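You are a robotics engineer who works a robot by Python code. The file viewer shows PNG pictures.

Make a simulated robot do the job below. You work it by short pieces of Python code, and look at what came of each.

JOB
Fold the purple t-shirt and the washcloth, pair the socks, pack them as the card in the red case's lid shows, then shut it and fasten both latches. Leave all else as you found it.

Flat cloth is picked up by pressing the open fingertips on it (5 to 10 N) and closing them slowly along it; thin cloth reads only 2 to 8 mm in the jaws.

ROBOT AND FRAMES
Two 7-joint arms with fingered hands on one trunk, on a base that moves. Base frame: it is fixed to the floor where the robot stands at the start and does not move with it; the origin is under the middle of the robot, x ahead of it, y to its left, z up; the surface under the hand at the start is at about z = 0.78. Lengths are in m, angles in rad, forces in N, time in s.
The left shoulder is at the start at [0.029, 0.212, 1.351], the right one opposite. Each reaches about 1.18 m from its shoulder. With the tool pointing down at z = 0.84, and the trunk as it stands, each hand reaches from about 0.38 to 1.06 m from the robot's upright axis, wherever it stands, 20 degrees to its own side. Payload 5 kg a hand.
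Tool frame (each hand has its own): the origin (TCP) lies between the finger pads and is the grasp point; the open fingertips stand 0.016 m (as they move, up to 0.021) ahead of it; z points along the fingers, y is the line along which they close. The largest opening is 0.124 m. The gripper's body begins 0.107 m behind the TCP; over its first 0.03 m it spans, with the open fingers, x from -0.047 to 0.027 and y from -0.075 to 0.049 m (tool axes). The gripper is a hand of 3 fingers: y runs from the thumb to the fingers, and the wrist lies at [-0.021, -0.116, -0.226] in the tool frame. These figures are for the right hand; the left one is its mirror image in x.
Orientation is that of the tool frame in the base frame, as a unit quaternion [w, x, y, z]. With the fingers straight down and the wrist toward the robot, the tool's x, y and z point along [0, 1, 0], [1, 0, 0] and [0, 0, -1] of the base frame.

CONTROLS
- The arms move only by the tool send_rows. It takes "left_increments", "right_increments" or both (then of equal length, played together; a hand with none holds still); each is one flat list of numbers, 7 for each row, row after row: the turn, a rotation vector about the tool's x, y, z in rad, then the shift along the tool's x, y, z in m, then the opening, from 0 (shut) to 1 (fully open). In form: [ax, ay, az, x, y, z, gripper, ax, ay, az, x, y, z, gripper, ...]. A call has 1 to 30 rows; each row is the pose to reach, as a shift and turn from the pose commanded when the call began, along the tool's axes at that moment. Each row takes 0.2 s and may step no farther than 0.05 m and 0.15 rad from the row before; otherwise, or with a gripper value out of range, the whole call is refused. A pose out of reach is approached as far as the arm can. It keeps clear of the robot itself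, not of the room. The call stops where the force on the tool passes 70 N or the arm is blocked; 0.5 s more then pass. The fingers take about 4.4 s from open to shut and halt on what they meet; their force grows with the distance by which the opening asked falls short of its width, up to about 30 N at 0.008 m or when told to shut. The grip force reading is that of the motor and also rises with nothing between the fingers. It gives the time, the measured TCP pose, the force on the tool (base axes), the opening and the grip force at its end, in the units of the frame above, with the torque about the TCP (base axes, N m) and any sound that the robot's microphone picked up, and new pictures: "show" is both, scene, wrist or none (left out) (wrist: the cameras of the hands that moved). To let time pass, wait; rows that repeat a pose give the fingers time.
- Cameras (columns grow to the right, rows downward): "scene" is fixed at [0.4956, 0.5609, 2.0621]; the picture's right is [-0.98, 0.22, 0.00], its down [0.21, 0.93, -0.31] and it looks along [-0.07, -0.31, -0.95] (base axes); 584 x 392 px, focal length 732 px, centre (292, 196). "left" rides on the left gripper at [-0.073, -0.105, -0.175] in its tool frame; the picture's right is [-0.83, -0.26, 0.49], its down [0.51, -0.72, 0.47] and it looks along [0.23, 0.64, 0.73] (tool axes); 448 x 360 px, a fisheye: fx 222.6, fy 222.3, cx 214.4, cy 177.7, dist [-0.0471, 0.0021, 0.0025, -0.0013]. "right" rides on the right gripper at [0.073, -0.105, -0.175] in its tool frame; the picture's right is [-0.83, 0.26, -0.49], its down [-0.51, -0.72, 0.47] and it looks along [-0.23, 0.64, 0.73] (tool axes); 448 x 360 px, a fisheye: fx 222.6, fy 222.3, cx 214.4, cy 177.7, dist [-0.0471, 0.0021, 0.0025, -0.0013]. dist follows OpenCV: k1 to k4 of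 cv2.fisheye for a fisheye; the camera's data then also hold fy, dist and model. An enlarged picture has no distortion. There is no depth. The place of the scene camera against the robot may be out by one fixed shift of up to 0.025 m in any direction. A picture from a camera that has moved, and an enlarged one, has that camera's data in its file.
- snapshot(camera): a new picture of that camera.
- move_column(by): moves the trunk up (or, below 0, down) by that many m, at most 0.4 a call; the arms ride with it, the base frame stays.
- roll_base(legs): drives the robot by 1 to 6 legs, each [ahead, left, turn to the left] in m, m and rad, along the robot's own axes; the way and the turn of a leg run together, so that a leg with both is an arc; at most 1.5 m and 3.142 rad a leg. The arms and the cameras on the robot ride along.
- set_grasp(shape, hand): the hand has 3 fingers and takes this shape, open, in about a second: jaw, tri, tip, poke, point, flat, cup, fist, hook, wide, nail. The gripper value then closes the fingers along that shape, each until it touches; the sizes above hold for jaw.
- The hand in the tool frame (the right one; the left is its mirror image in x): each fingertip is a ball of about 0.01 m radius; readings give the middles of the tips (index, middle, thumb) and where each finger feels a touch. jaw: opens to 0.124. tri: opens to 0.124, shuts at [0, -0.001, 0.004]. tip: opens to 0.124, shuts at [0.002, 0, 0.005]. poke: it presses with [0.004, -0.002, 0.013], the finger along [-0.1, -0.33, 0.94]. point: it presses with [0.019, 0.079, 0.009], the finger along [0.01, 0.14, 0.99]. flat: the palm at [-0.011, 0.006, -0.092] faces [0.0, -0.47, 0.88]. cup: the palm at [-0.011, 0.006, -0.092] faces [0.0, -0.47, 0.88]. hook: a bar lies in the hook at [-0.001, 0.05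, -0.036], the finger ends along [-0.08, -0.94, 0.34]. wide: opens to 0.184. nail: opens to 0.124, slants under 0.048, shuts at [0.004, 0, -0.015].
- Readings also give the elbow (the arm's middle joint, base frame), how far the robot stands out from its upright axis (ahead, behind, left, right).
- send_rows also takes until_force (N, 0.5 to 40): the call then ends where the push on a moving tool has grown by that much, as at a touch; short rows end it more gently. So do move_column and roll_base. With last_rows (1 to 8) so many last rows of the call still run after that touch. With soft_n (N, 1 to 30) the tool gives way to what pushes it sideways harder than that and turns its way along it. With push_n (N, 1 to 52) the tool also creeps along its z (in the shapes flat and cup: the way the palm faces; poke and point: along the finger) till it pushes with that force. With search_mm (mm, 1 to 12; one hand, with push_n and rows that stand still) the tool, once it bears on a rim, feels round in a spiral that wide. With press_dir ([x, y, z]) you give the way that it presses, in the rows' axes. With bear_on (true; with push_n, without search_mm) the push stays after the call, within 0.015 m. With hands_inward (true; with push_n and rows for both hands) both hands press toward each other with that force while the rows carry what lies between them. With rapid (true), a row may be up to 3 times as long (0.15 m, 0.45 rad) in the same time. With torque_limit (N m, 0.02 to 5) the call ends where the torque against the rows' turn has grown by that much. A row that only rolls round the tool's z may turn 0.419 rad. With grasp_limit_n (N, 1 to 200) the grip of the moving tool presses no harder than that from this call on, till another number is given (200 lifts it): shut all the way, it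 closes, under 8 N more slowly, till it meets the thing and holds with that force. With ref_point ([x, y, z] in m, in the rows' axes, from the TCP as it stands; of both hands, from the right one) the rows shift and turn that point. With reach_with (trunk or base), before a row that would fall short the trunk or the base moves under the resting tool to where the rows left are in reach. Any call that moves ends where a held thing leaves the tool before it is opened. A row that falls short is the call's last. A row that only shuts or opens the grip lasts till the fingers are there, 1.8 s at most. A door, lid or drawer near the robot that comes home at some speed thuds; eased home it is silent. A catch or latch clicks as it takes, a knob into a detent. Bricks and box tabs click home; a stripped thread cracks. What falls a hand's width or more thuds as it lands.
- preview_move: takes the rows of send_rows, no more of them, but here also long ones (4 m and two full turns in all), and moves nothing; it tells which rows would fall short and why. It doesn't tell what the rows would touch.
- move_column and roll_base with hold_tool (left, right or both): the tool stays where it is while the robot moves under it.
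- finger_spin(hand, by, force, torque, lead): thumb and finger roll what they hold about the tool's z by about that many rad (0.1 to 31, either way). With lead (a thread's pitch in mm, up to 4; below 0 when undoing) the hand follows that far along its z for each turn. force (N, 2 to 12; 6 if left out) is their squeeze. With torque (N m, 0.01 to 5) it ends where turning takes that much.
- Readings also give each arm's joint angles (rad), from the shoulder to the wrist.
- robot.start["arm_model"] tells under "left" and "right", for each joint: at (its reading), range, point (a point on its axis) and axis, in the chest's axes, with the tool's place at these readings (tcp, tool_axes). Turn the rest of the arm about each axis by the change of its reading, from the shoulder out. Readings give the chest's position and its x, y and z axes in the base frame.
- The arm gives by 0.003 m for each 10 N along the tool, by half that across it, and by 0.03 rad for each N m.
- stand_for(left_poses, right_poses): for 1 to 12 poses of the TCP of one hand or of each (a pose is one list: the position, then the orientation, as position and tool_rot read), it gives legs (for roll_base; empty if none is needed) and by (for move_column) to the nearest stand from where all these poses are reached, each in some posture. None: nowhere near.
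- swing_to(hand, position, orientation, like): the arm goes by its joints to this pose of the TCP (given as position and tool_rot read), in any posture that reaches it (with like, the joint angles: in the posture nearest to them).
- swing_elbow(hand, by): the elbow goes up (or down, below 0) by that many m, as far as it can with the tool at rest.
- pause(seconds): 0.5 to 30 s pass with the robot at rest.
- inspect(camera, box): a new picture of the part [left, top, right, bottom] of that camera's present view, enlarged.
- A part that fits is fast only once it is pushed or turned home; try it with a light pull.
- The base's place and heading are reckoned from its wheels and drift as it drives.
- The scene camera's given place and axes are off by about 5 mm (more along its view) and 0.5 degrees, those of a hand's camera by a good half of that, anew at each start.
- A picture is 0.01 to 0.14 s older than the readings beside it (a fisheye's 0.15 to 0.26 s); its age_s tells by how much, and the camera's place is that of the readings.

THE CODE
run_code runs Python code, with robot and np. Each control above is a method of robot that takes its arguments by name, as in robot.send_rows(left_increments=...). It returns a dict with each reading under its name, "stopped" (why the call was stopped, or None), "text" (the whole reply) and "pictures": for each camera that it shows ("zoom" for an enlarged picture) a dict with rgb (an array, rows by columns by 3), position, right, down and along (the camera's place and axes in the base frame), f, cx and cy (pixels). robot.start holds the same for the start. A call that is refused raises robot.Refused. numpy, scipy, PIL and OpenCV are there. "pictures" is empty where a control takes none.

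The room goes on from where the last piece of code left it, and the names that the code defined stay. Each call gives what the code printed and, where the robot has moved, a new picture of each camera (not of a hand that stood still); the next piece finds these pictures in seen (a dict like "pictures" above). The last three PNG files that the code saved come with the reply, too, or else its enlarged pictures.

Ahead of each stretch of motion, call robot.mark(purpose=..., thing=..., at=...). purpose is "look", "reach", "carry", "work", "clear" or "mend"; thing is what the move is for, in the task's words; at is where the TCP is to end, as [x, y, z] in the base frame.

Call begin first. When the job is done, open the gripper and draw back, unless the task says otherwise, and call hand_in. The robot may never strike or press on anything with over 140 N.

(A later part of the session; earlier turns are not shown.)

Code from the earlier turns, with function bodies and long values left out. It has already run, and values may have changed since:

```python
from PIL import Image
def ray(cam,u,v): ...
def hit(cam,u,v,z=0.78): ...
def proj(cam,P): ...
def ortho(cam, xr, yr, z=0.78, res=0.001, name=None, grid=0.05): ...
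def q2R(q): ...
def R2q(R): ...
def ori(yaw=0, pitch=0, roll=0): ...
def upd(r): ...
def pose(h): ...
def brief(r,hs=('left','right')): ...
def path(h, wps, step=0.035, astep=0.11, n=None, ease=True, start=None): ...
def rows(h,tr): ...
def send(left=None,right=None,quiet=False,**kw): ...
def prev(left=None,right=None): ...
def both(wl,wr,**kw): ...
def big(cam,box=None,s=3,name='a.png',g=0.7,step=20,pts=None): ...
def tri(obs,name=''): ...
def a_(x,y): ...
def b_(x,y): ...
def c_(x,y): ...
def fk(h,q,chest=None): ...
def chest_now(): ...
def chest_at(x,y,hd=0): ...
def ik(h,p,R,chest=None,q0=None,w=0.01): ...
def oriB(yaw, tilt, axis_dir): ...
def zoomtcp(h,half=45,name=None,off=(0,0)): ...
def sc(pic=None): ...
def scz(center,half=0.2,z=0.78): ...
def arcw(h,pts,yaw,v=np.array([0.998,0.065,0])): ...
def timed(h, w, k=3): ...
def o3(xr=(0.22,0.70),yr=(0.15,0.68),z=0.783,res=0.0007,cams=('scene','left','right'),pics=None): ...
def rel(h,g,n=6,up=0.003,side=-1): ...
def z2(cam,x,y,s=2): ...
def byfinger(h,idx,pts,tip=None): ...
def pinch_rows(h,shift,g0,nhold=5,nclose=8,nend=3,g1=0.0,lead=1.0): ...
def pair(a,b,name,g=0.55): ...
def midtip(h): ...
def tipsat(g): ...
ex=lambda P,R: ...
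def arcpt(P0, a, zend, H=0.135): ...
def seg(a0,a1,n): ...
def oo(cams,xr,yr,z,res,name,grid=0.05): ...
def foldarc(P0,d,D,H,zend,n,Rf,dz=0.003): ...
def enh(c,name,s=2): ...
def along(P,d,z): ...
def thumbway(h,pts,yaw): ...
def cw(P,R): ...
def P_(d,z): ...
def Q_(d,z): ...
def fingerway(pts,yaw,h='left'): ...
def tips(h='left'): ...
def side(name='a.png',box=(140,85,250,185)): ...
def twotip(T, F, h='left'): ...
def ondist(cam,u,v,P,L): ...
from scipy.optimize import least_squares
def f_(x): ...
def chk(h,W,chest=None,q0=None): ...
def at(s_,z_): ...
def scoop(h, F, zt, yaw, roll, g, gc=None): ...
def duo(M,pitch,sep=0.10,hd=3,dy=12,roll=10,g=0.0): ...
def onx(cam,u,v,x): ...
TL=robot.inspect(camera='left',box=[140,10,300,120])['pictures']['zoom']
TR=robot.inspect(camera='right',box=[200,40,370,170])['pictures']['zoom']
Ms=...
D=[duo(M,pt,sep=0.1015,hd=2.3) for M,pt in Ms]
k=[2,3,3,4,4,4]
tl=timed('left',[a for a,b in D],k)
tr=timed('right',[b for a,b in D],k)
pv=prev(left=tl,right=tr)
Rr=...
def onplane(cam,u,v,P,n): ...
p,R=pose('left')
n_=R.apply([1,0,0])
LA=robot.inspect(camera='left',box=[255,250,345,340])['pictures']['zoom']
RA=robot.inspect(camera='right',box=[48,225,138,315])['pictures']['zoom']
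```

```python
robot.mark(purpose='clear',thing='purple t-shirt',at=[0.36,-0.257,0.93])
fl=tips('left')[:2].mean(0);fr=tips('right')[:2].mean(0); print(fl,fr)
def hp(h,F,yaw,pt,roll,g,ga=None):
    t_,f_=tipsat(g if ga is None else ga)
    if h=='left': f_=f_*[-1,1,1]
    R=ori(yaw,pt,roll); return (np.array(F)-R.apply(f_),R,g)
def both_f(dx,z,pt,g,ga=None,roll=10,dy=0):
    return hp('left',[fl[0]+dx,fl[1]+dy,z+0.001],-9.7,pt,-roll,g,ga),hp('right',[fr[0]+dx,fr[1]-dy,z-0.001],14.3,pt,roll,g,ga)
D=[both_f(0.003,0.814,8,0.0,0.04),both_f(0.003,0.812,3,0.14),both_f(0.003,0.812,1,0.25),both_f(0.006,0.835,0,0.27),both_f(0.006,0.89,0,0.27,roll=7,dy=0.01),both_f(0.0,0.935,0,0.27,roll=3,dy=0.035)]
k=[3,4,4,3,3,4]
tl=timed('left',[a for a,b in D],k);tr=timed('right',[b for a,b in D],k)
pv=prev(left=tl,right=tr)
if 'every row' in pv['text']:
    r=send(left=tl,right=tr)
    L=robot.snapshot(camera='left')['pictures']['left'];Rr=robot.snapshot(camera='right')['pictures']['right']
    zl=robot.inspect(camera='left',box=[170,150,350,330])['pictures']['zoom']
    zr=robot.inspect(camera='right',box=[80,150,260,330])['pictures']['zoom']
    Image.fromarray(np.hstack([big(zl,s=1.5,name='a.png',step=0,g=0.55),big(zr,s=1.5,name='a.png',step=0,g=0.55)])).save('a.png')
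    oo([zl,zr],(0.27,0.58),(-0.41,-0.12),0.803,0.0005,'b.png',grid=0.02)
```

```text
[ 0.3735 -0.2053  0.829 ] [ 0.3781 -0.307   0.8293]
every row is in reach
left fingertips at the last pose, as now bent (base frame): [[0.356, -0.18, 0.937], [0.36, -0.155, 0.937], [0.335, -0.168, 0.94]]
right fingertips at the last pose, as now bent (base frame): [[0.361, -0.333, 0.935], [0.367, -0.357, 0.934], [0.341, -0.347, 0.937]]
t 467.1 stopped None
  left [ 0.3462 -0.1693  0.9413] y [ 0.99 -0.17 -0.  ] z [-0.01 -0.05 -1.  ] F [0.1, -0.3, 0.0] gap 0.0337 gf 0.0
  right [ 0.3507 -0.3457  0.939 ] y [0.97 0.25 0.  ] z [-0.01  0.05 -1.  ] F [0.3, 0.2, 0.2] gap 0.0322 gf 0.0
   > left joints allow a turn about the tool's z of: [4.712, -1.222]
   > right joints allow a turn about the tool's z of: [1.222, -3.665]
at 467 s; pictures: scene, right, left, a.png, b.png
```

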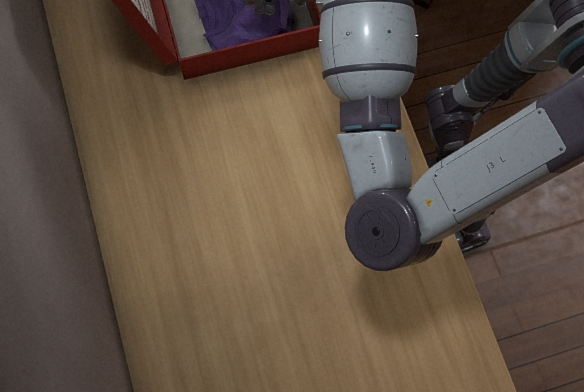

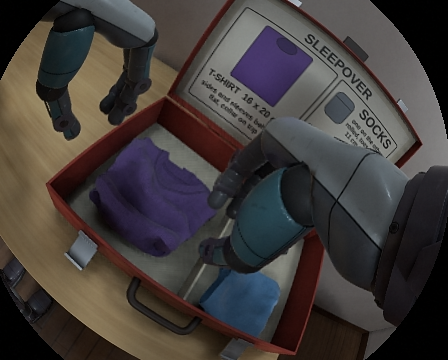

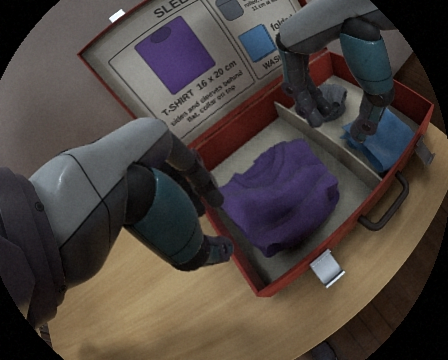

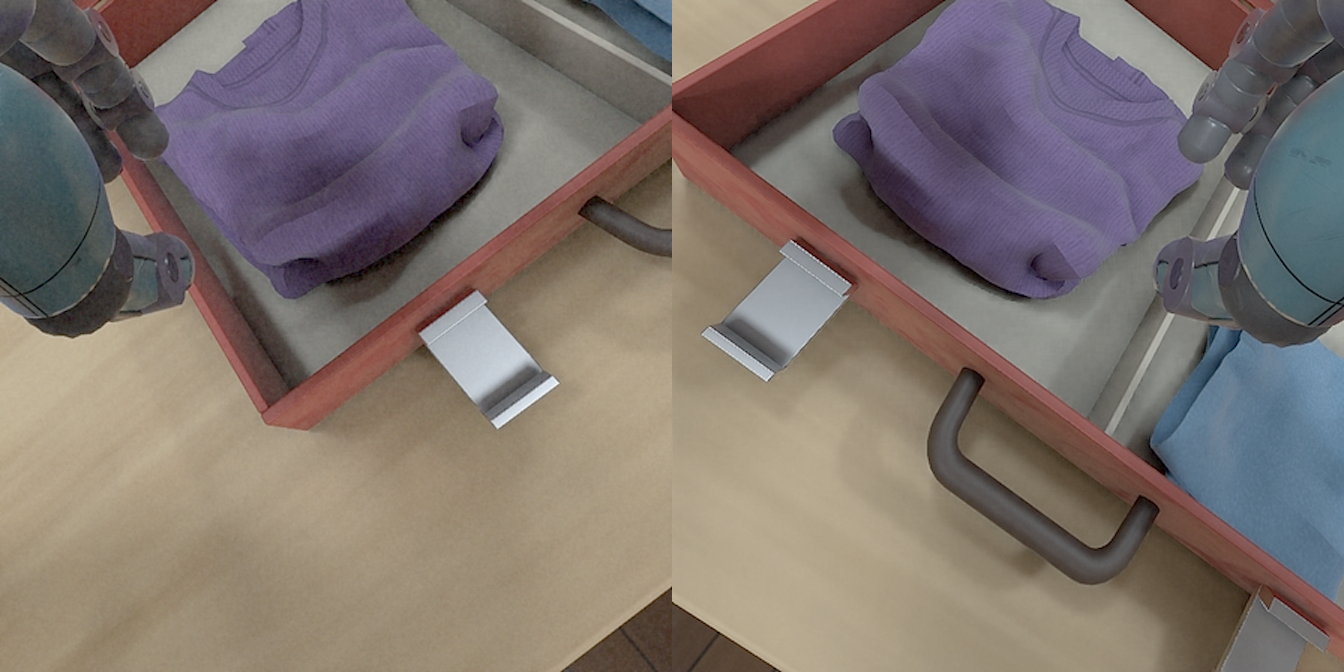

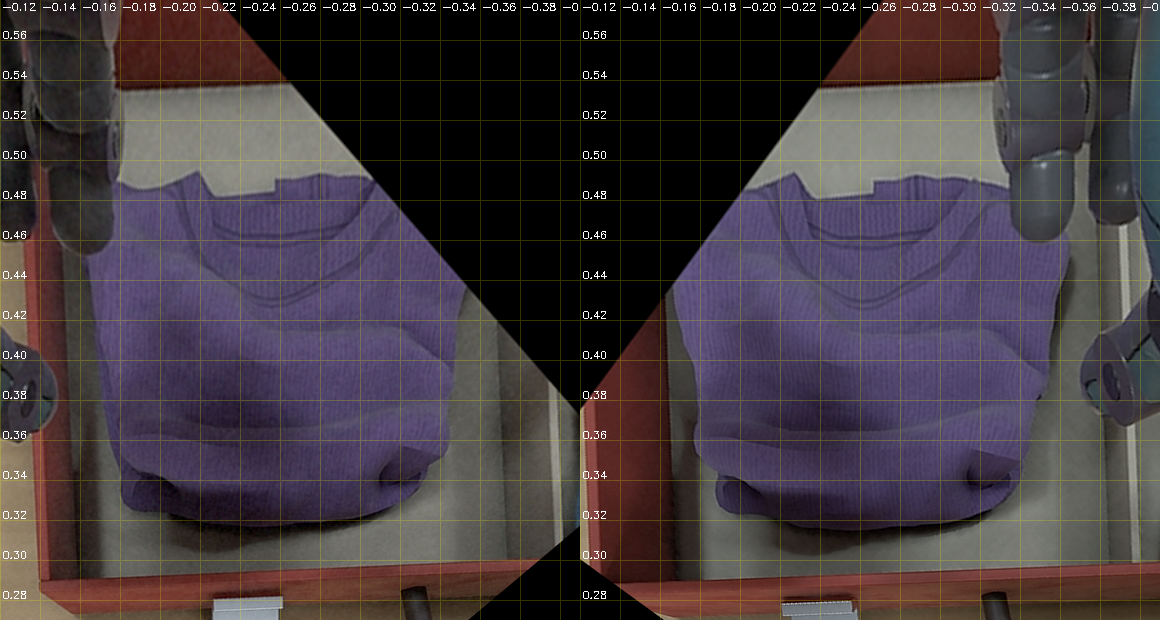

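```python
zl=robot.inspect(camera='left',box=[205,125,345,265])['pictures']['zoom'];big(zl,s=2,name='a.png',step=0,g=0.5)
zr=robot.inspect(camera='right',box=[82,125,222,265])['pictures']['zoom'];big(zr,s=2,name='b.png',step=0,g=0.5)
zs=robot.inspect(camera='scene',box=[170,0,320,70])['pictures']['zoom'];big(zs,s=1.5,name='c.png',step=0,g=0.55)
print(zl['position'],zr['position'])
```

```text
[ 0.2321 -0.214   1.1207] [ 0.2331 -0.3099  1.1182]
at 467 s; pictures: a.png, b.png, c.png
```

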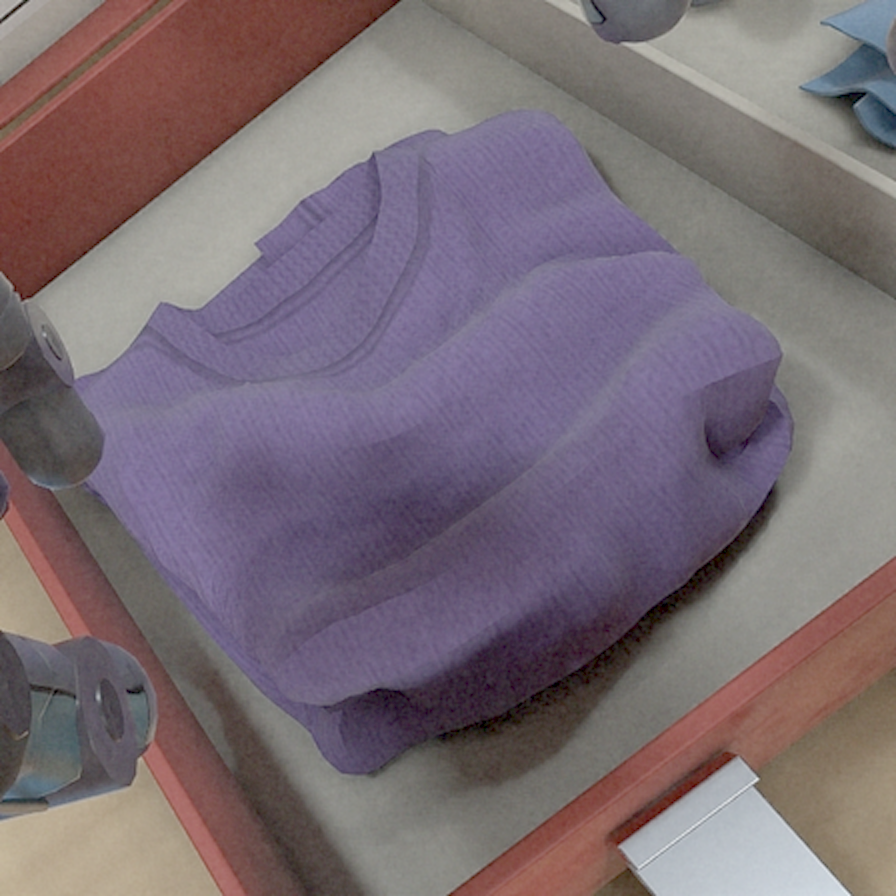

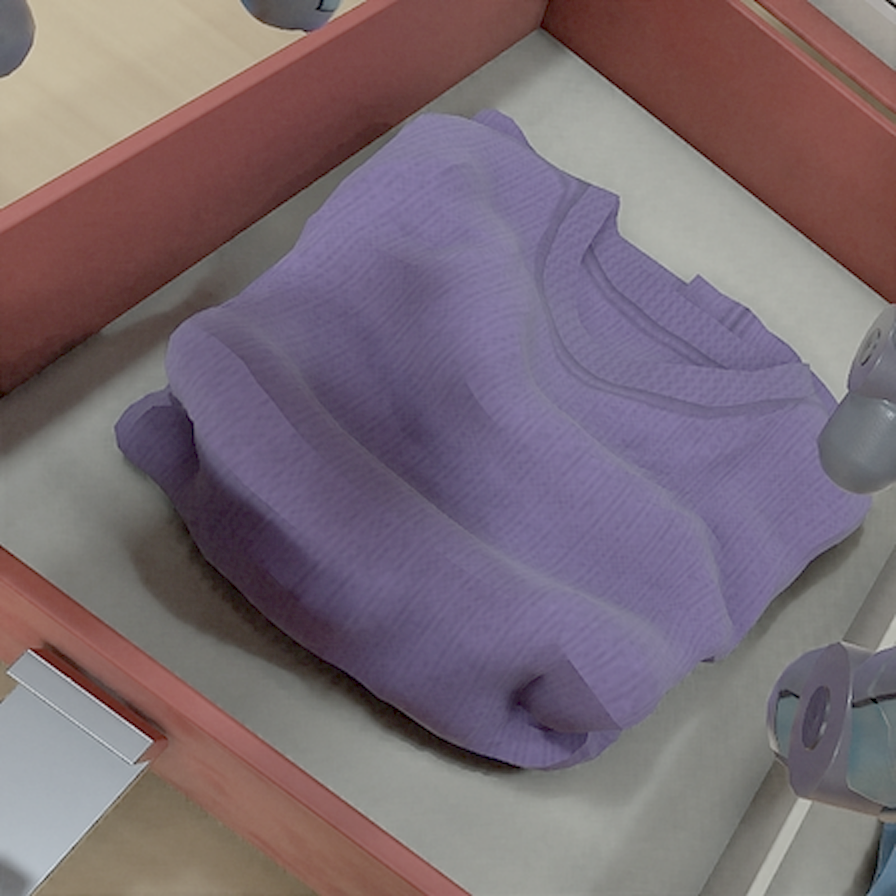

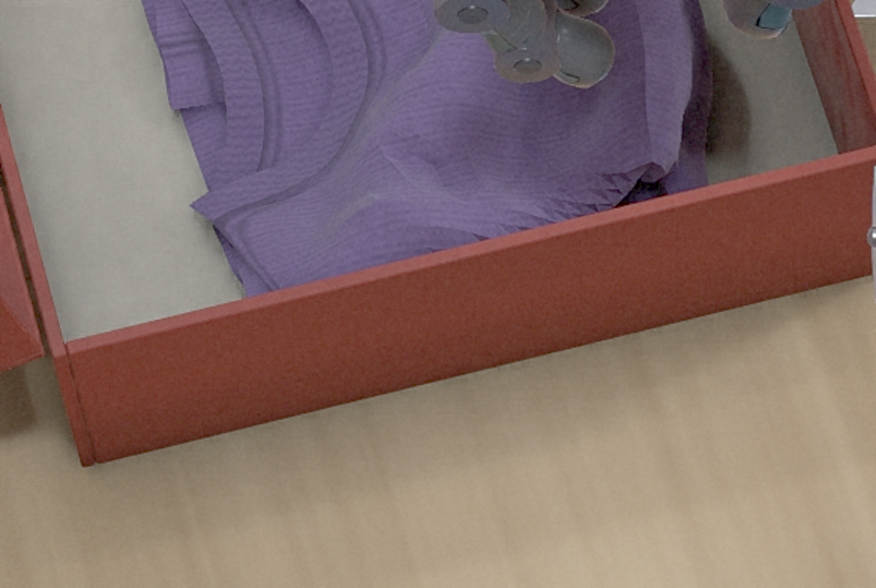

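```python
tri([z2(zl,780,355),z2(zr,620,730)],'crest right');tri([z2(zl,162,303),z2(zr,618,195)],'collar left');tri([z2(zl,256,245),z2(zr,697,277)],'hem notch')
def tt(h,T,F,roll):
    T=np.array(T,float);F=np.array(F,float)
    def f(x):
        t_,f_=tipsat(x[5]); f_=f_*[-1,1,1] if h=='left' else f_
        R=ori(x[3],x[4],roll); return np.concatenate([x[:3]+R.apply(t_)-T,x[:3]+R.apply(f_)-F])
    v_=F-T; x0=np.concatenate([(T+F)/2,[np.degrees(np.arctan2(v_[1],v_[0])),0,0.5]])
    x=least_squares(f,x0).x
    return (x[:3],ori(x[3],x[4],roll),float(x[5]))
robot.mark(purpose='work',thing='purple t-shirt',at=[0.395,-0.257,0.812])
aL=tt('left',(0.345,-0.206,0.815),(0.443,-0.215,0.815),-14);aR=tt('right',(0.347,-0.306,0.812),(0.447,-0.298,0.812),14)
print(aL[0],aL[2],aR[0],aR[2])
u3=np.array([0,0,0.045])
tl=timed('left',[(aL[0]+u3,aL[1],aL[2]),aL],[9,4]);tr=timed('right',[(aR[0]+u3,aR[1],aR[2]),aR],[9,4])
pv=prev(left=tl,right=tr)
if 'every row' in pv['text']:
    r=send(left=tl,right=tr)
    pl,Rl=pose('left');pr,Rr_=pose('right')
    n=8
    tl=[(pl,Rl,aL[2])]*4+[(pl+np.array([0.004,0,0])*i/n,Rl,aL[2]+0.20*i/n) for i in range(1,n+1)]
    tr=[(pr,Rr_,aR[2])]*4+[(pr+np.array([0.004,0,0])*i/n,Rr_,aR[2]+0.20*i/n) for i in range(1,n+1)]
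    r=send(left=tl,right=tr,push_n=5)
    print(tips('left'),tips('right'))
    zl=robot.inspect(camera='left',box=[150,110,370,330])['pictures']['zoom']
    zr=robot.inspect(camera='right',box=[60,110,280,330])['pictures']['zoom']
    Image.fromarray(np.hstack([big(zl,s=1.5,name='a.png',step=0,g=0.55),big(zr,s=1.5,name='a.png',step=0,g=0.55)])).save('a.png')
    oo([zl,zr],(0.27,0.58),(-0.41,-0.12),0.803,0.0005,'b.png',grid=0.02)
```

```text
crest right [ 0.3507 -0.3407  0.8032] [1.4 1.4]
collar left [ 0.5165 -0.2196  0.7756] [0. 0.]
hem notch [ 0.5179 -0.2624  0.7674] [0.4 0.4]
[ 0.3938 -0.2114  0.8196] 0.6286148927572386 [ 0.3968 -0.3011  0.8166] 0.6441340565511623
every row is in reach
left fingertips at the last pose, as now bent (base frame): [[0.418, -0.224, 0.818], [0.422, -0.201, 0.813], [0.367, -0.208, 0.815]]
right fingertips at the last pose, as now bent (base frame): [[0.421, -0.288, 0.814], [0.425, -0.312, 0.808], [0.37, -0.303, 0.812]]
t 470.4 stopped None
  left [ 0.3936 -0.2111  0.8196] y [ 0.99 -0.13  0.03] z [-0.   -0.24 -0.97] F [0.0, -0.3, 0.7] gap 0.0777 gf 0.0
  right [ 0.3965 -0.3003  0.8168] y [0.99 0.12 0.02] z [-0.01  0.25 -0.97] F [0.4, 0.0, 0.6] gap 0.0792 gf 0.0
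   > left joints allow a turn about the tool's z of: [3.665, -1.571]
   > right joints allow a turn about the tool's z of: [0.873, -3.665]
t 475.2 stopped None
  left [ 0.3971 -0.2124  0.813 ] y [ 0.99 -0.13  0.03] z [-0.   -0.24 -0.97] F [0.4, -0.2, 1.0] gap 0.1036 gf 0.0
  right [ 0.3999 -0.2993  0.8101] y [0.99 0.12 0.02] z [-0.    0.25 -0.97] F [0.1, -0.2, 1.8] gap 0.1043 gf 0.1
   > left joints allow a turn about the tool's z of: [3.665, -1.571]
   > right joints allow a turn about the tool's z of: [0.873, -3.491]
[[ 0.4556 -0.2293  0.8119]
 [ 0.46   -0.2063  0.8062]
 [ 0.3357 -0.2056  0.8079]] [[ 0.4603 -0.2827  0.8094]
 [ 0.4625 -0.3064  0.8024]
 [ 0.3377 -0.3059  0.8046]]
at 476 s; pictures: scene, right, left, a.png, b.png
```

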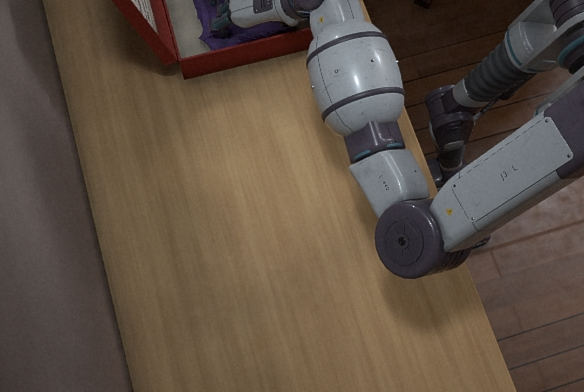

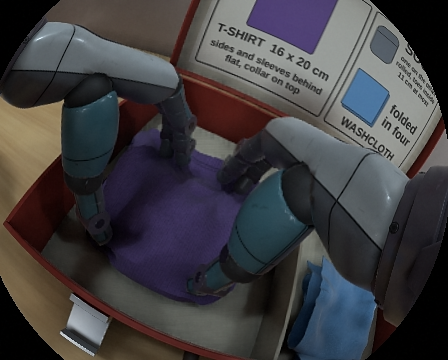

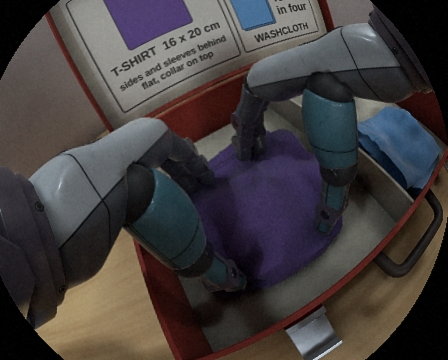

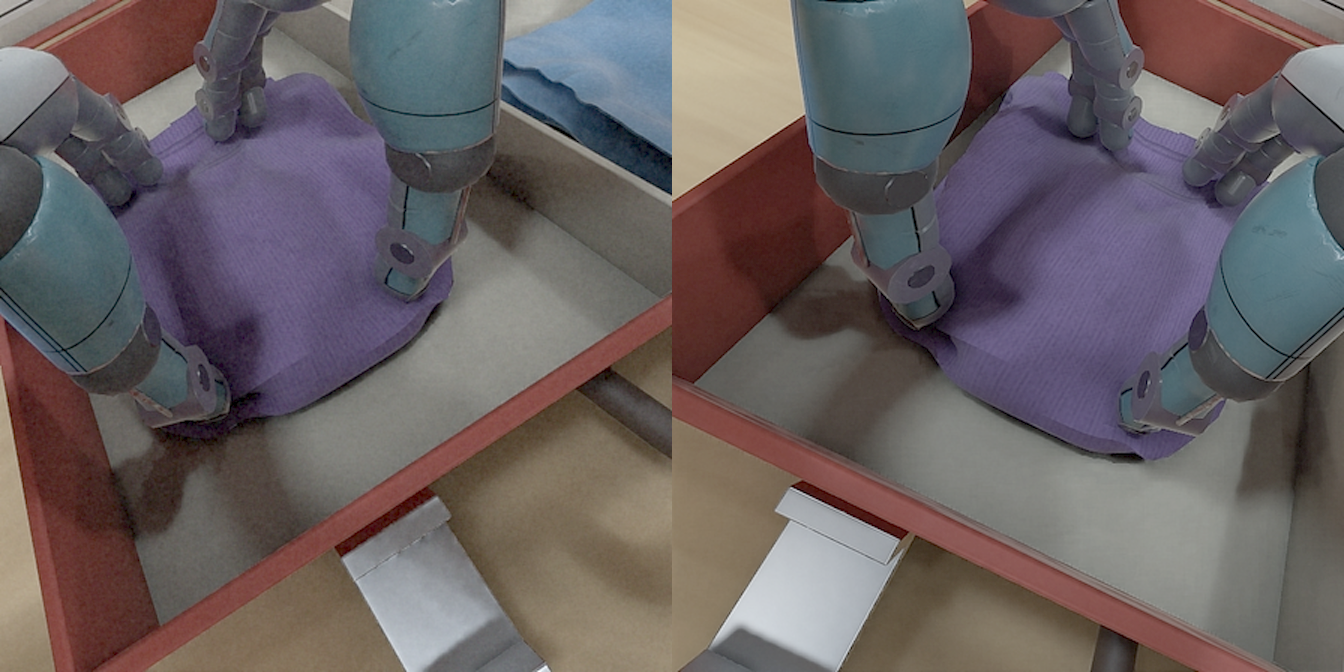

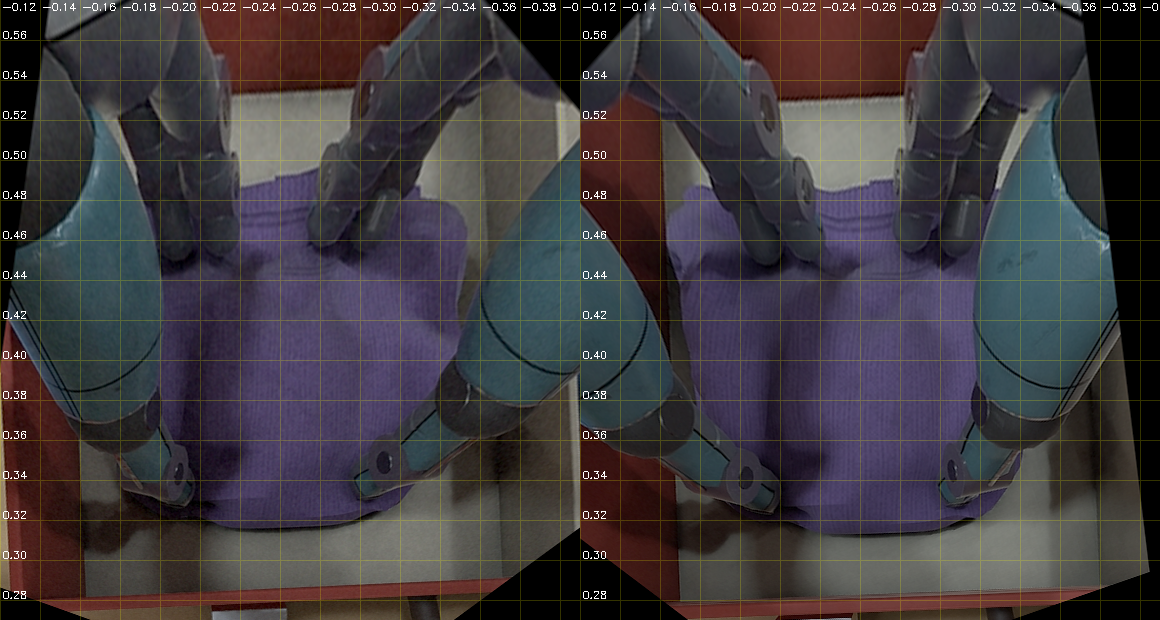

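```python
tL=tips('left');tR=tips('right')
TLp,FLp,TRp,FRp=tL[2],tL[:2].mean(0),tR[2],tR[:2].mean(0)
bL=tt('left',TLp,FLp+[0.003,-0.007,-0.0005],-15);bR=tt('right',TRp,FRp+[0.003,0.019,0],17)
cL=(bL[0]+[0,0.002,0.03],bL[1],bL[2]);cR=(bR[0]+[0,-0.002,0.03],bR[1],bR[2])
dL=((0.375,-0.165,0.93),ori(-12,0,-4),0.7);dR=((0.378,-0.35,0.928),ori(14,0,4),0.7)
tl=timed('left',[bL,cL,dL],[7,3,6]);tr=timed('right',[bR,cR,dR],[7,3,6])
pv=prev(left=tl,right=tr)
if 'every row' in pv['text']:
    robot.mark(purpose='work',thing='purple t-shirt',at=[0.40,-0.253,0.812])
    r=send(left=tl,right=tr)
    zl=robot.inspect(camera='left',box=[195,135,345,285])['pictures']['zoom']
    zr=robot.inspect(camera='right',box=[82,135,232,285])['pictures']['zoom']
    Image.fromarray(np.hstack([big(zl,s=1.5,name='a.png',step=0,g=0.55),big(zr,s=1.5,name='a.png',step=0,g=0.55)])).save('a.png')
    oo([zl,zr],(0.27,0.58),(-0.41,-0.12),0.80,0.0005,'b.png',grid=0.02)
```

```text
every row is in reach
left fingertips at the last pose, as now bent (base frame): [[0.426, -0.184, 0.924], [0.435, -0.163, 0.924], [0.322, -0.154, 0.926]]
right fingertips at the last pose, as now bent (base frame): [[0.437, -0.325, 0.922], [0.443, -0.349, 0.921], [0.318, -0.364, 0.923]]
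t 480.0 stopped None
  left [ 0.376  -0.1647  0.9291] y [ 0.98 -0.21 -0.  ] z [-0.02 -0.07 -1.  ] F [0.1, -0.1, -0.1] gap 0.0877 gf 0.0
  right [ 0.3781 -0.3498  0.9275] y [ 0.97  0.24 -0.  ] z [-0.02  0.07 -1.  ] F [0.1, 0.2, -0.1] gap 0.0903 gf 3.4
   > left joints allow a turn about the tool's z of: [4.538, -1.396]
   > right joints allow a turn about the tool's z of: [1.222, -3.665]
at 480 s; pictures: scene, right, left, a.png, b.png
```

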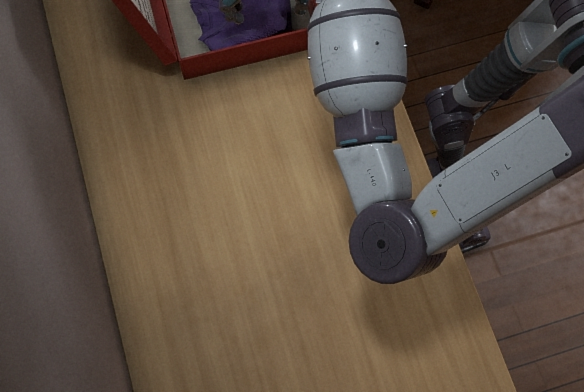

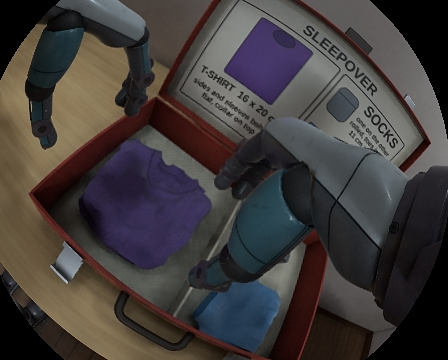

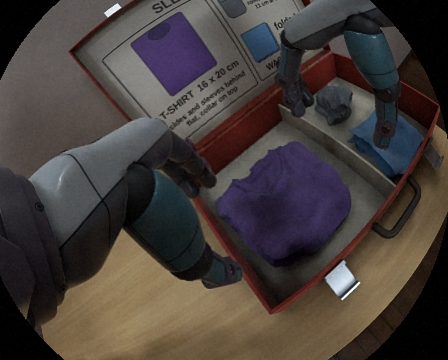

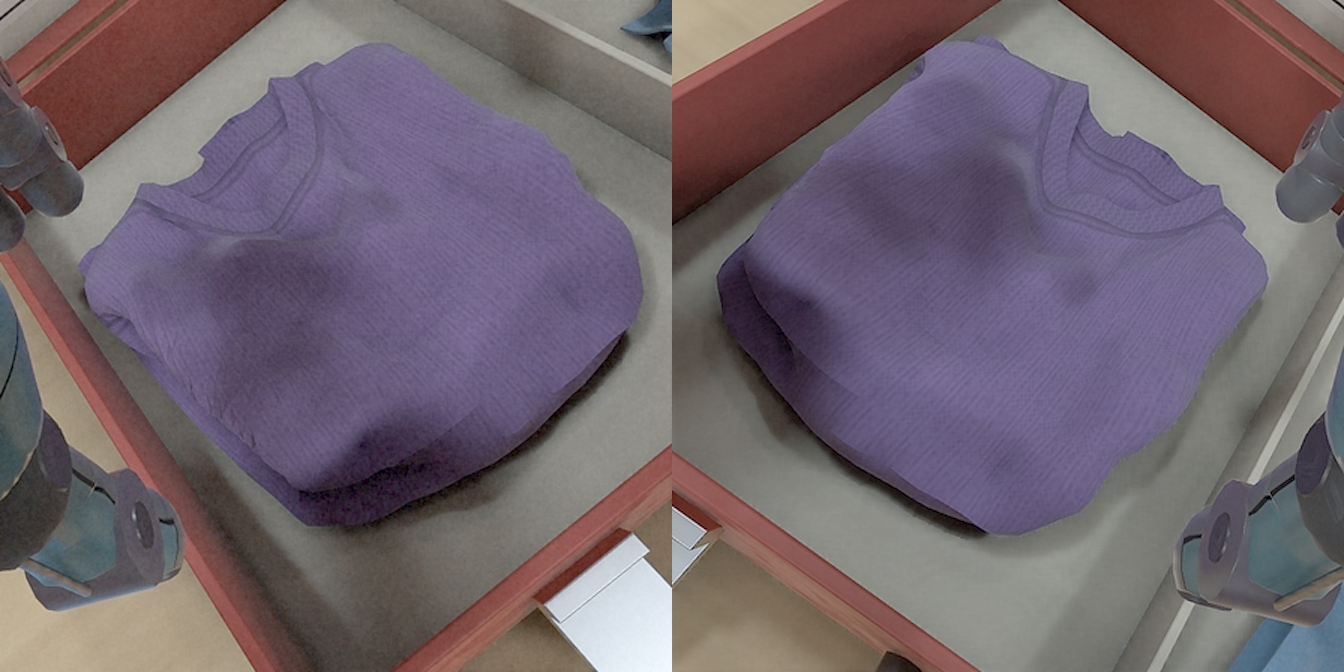

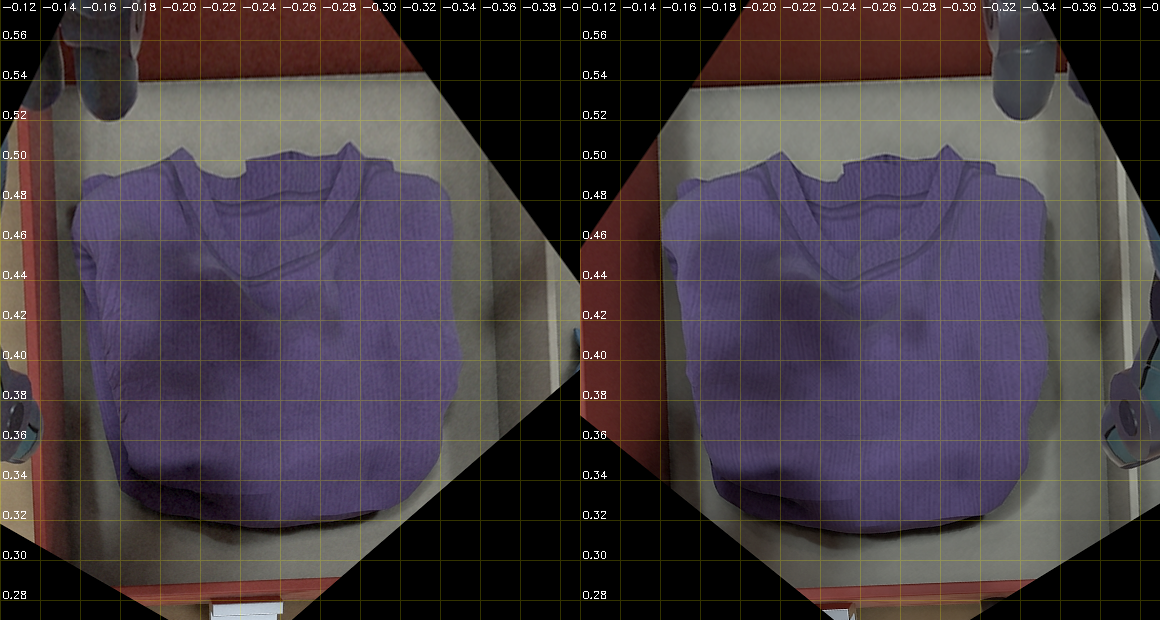

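```python
robot.mark(purpose='mend',thing='purple t-shirt',at=[0.425,-0.311,0.812])
FP=np.array([0.428,-0.283,0.810])
a0=scoop('right',FP,0.805,92,0,0.31)
print(a0[0],a0[1].apply([0,0,1]))
w=[((0.40,-0.335,0.90),ori(52,2),0.5),(a0[0]+[0,0,0.035],a0[1],0.31)]
tr=path('right',w,astep=0.12)
pv=prev(right=tr)
if 'every row' in pv['text']:
    r=send(right=tr)
    r=send(right=path('right',[a0],n=5))
    print(tips('right'))
    zl=robot.inspect(camera='left',box=[235,120,365,250])['pictures']['zoom'];big(zl,s=2,name='a.png',step=0,g=0.55)
    zr=robot.inspect(camera='right',box=[110,130,300,320])['pictures']['zoom'];big(zr,s=2,name='b.png',step=0,g=0.55)
```

```text
[ 0.425  -0.3131  0.8117] [-0.0038  0.1097 -0.994 ]
every row is in reach
right fingertips at the last pose, as now bent (base frame): [[0.416, -0.261, 0.847], [0.44, -0.259, 0.847], [0.428, -0.367, 0.836]]
t 483.1 stopped None
  right [ 0.4258 -0.3125  0.8469] y [-0.04  0.99  0.11] z [ 0.    0.11 -0.99] F [0.3, -0.2, 0.1] gap 0.0392 gf 0.0
   > right joints allow a turn about the tool's z of: [2.967, -2.269]
t 484.5 stopped None
  right [ 0.4248 -0.3132  0.8114] y [-0.03  0.99  0.11] z [-0.01  0.11 -0.99] F [0.5, 0.1, 0.6] gap 0.0377 gf 0.1
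   > right joints allow a turn about the tool's z of: [2.793, -2.094]
[[ 0.4156 -0.2844  0.8093]
 [ 0.4384 -0.2843  0.8098]
 [ 0.4257 -0.3429  0.8035]]
at 485 s; pictures: scene, right, a.png, b.png
```

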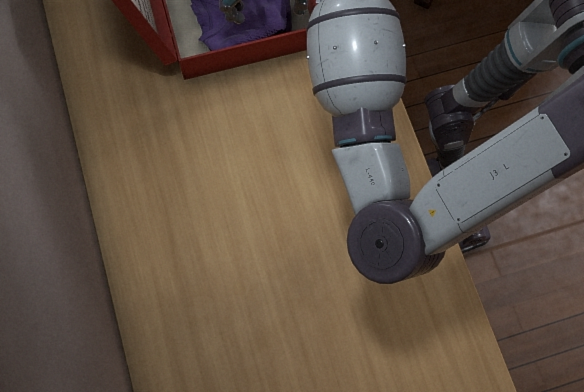

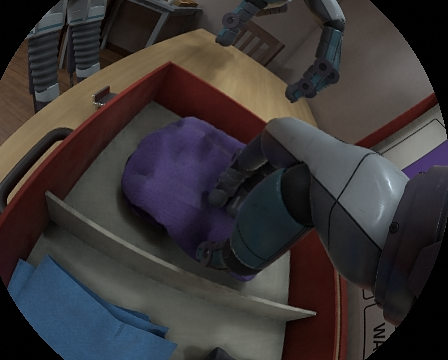

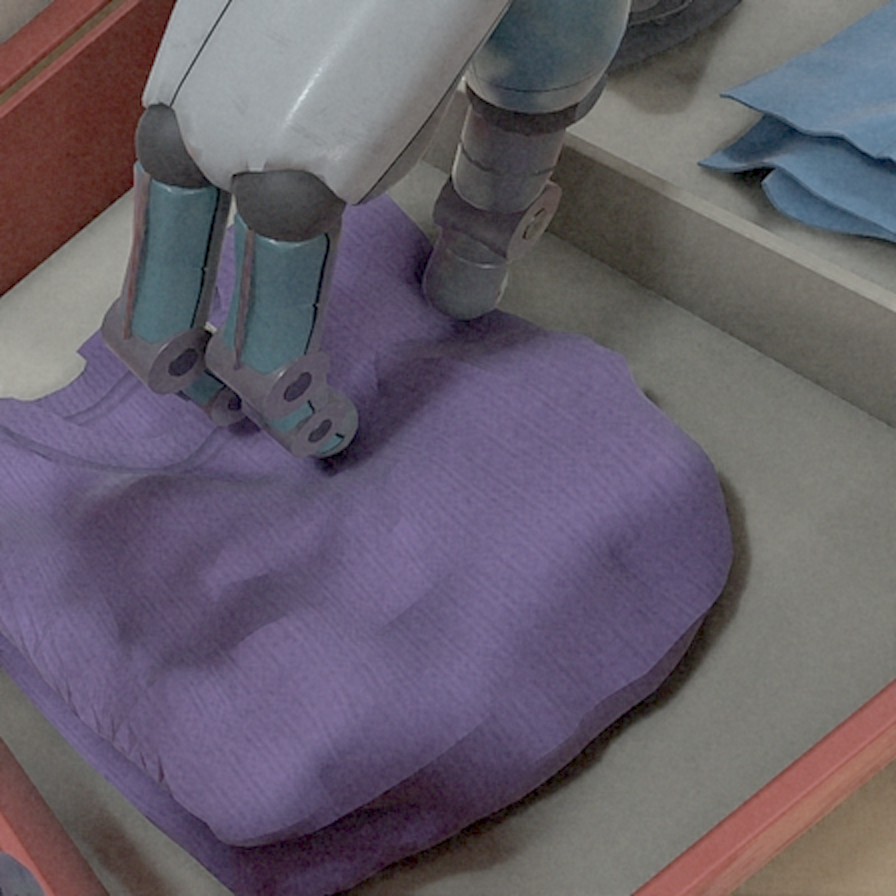

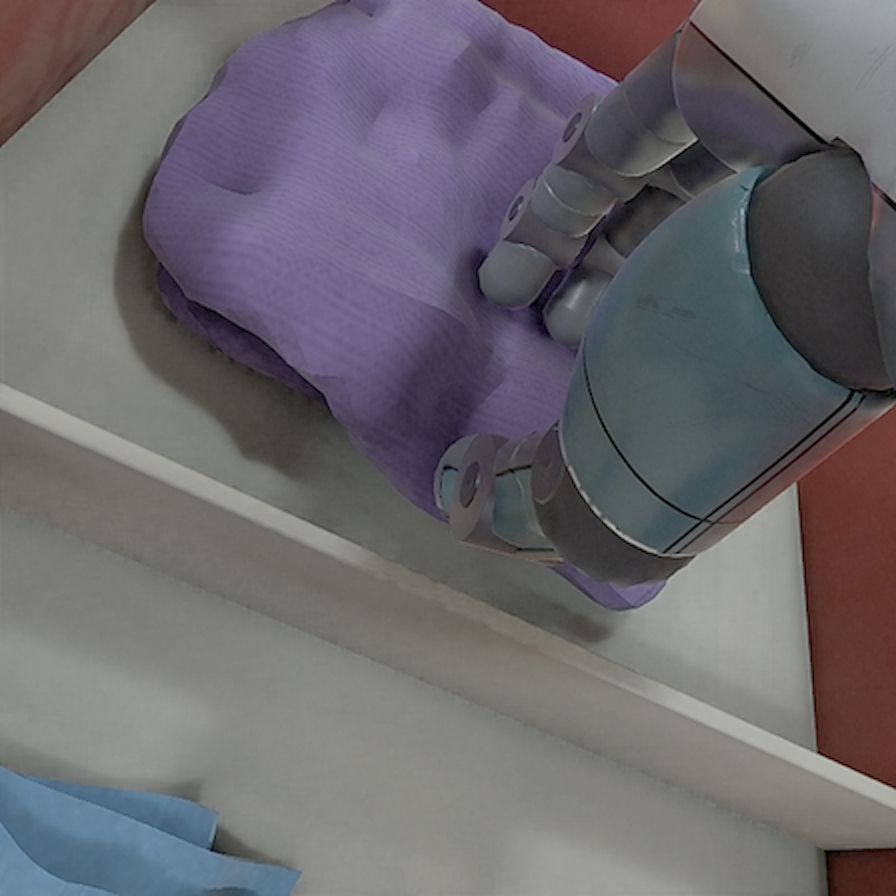

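```python
robot.mark(purpose='work',thing='purple t-shirt',at=[0.425,-0.297,0.812])
FP=np.array([0.427,-0.284,0.807])
tr=[]
for i,g_ in enumerate(list(np.linspace(0.31,0.0,11)[1:])+[0,0]):
    ga=max(g_+0.01,0.07); zt=0.8035+0.005*min(1,i/6)
    tr.append(scoop('right',FP,zt,92,0,ga,g_))
r=send(right=tr,grasp_limit_n=15)
print(tips('right'))
zl=robot.inspect(camera='left',box=[215,120,365,270])['pictures']['zoom'];big(zl,s=2,name='a.png',step=0,g=0.55)
zr=robot.inspect(camera='right',box=[110,110,300,300])['pictures']['zoom'];big(zr,s=2,name='b.png',step=0,g=0.55)
oo([zl,zr],(0.27,0.58),(-0.41,-0.12),0.80,0.0005,'c.png',grid=0.02)
```

```text
t 487.8 stopped None
  right [ 0.4239 -0.2984  0.812 ] y [-0.04  1.    0.  ] z [-0.  0. -1.] F [0.1, -0.5, 0.7] gap 0.0067 gf 15.2
   > left_mean force: [0.08, -0.26, -0.16]
   > right_mean force: [0.17, -0.44, 0.75]
   > right joints allow a turn about the tool's z of: [2.443, -2.443]
[[ 0.4151 -0.2875  0.8069]
 [ 0.4397 -0.2858  0.8083]
 [ 0.4227 -0.31    0.8097]]
at 488 s; pictures: scene, right, a.png, b.png, c.png
```

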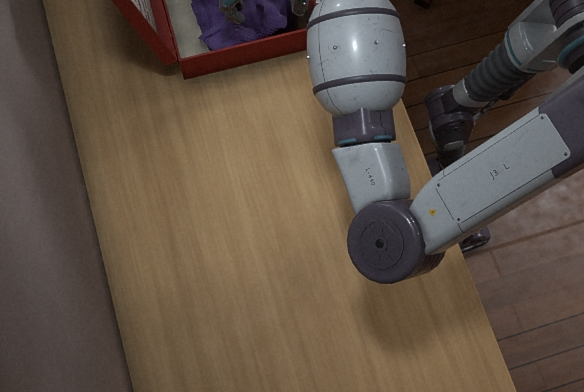

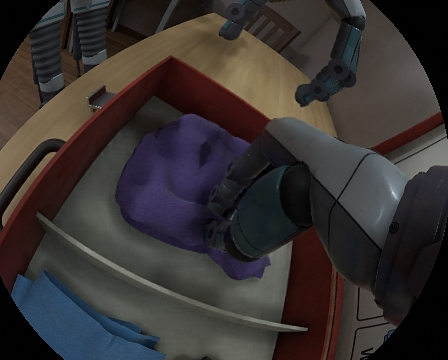

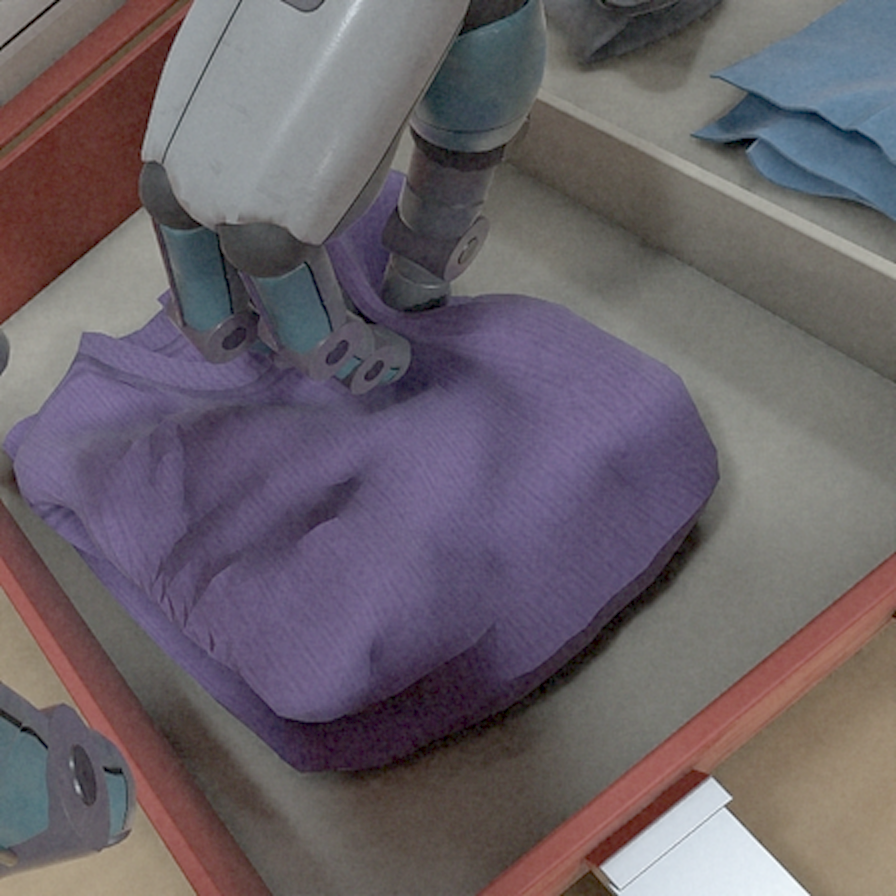

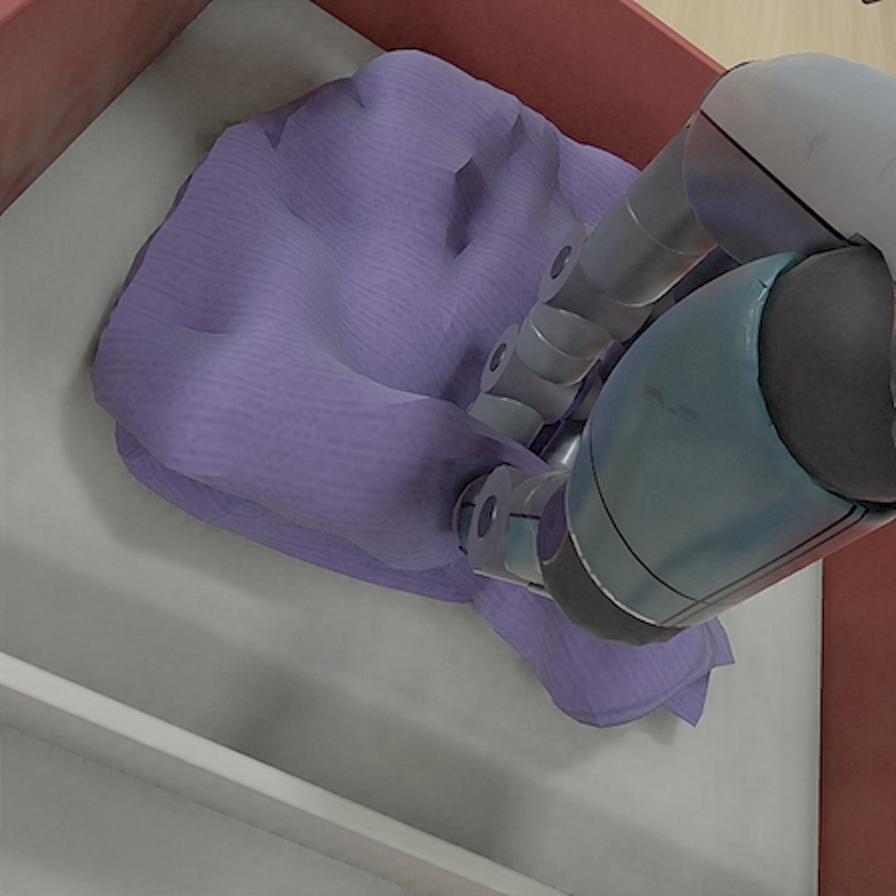

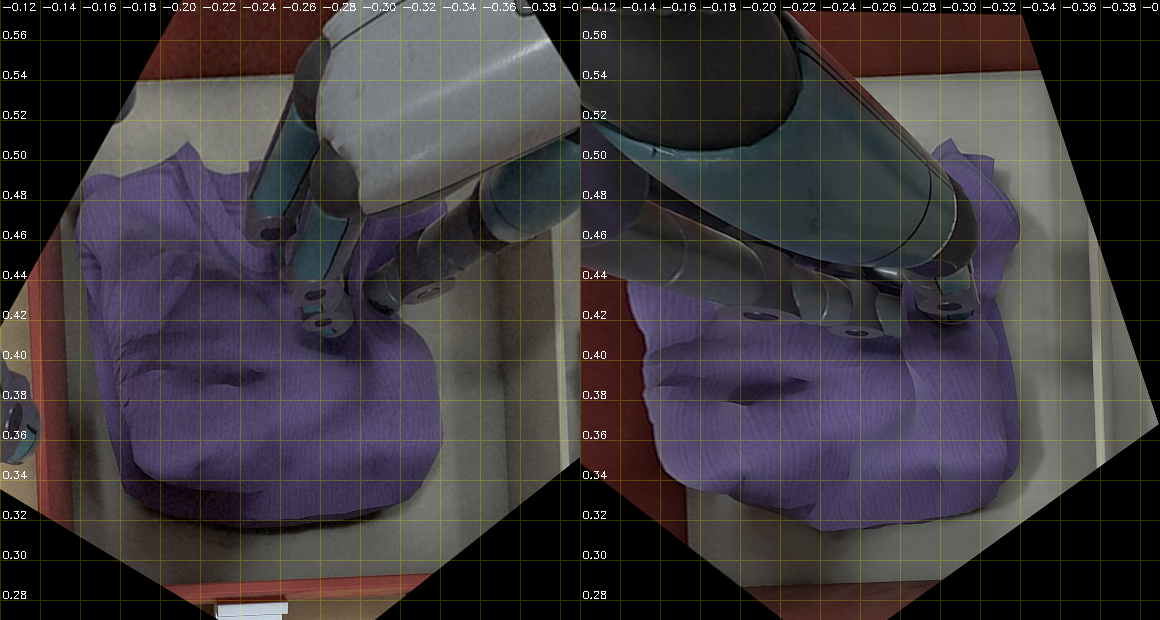

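```python
robot.mark(purpose='work',thing='purple t-shirt',at=[0.425,-0.335,0.83])
w=[hp('right',(0.427,-0.290,0.821),92,16,0,0.0,0.06),hp('right',(0.427,-0.298,0.824),92,4,0,0.14),hp('right',(0.427,-0.307,0.818),92,-12,0,0.22),hp('right',(0.427,-0.311,0.808),92,-17,0,0.22)]
tr=timed('right',w,[3,4,4,3])
pv=prev(right=tr)
if 'every row' in pv['text']:
    r=send(right=tr)
    print(tips('right'))
    zl=robot.inspect(camera='left',box=[215,120,365,270])['pictures']['zoom'];big(zl,s=2,name='a.png',step=0,g=0.55)
    zr=robot.inspect(camera='right',box=[110,110,300,300])['pictures']['zoom'];big(zr,s=2,name='b.png',step=0,g=0.55)
    oo([zl,zr],(0.27,0.58),(-0.41,-0.12),0.80,0.0005,'c.png',grid=0.02)
```

```text
every row is in reach
right fingertips at the last pose, as now bent (base frame): [[0.415, -0.324, 0.812], [0.439, -0.322, 0.812], [0.423, -0.344, 0.821]]
t 491.1 stopped None
  right [ 0.4234 -0.3331  0.8202] y [-0.03  0.95 -0.3 ] z [ 0.01 -0.3  -0.96] F [-0.2, 0.0, 0.4] gap 0.0281 gf 0.0
   > right joints allow a turn about the tool's z of: [2.094, -2.094]
[[ 0.4139 -0.3121  0.8085]
 [ 0.4385 -0.3116  0.8099]
 [ 0.4251 -0.3572  0.8251]]
at 491 s; pictures: scene, right, a.png, b.png, c.png
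```

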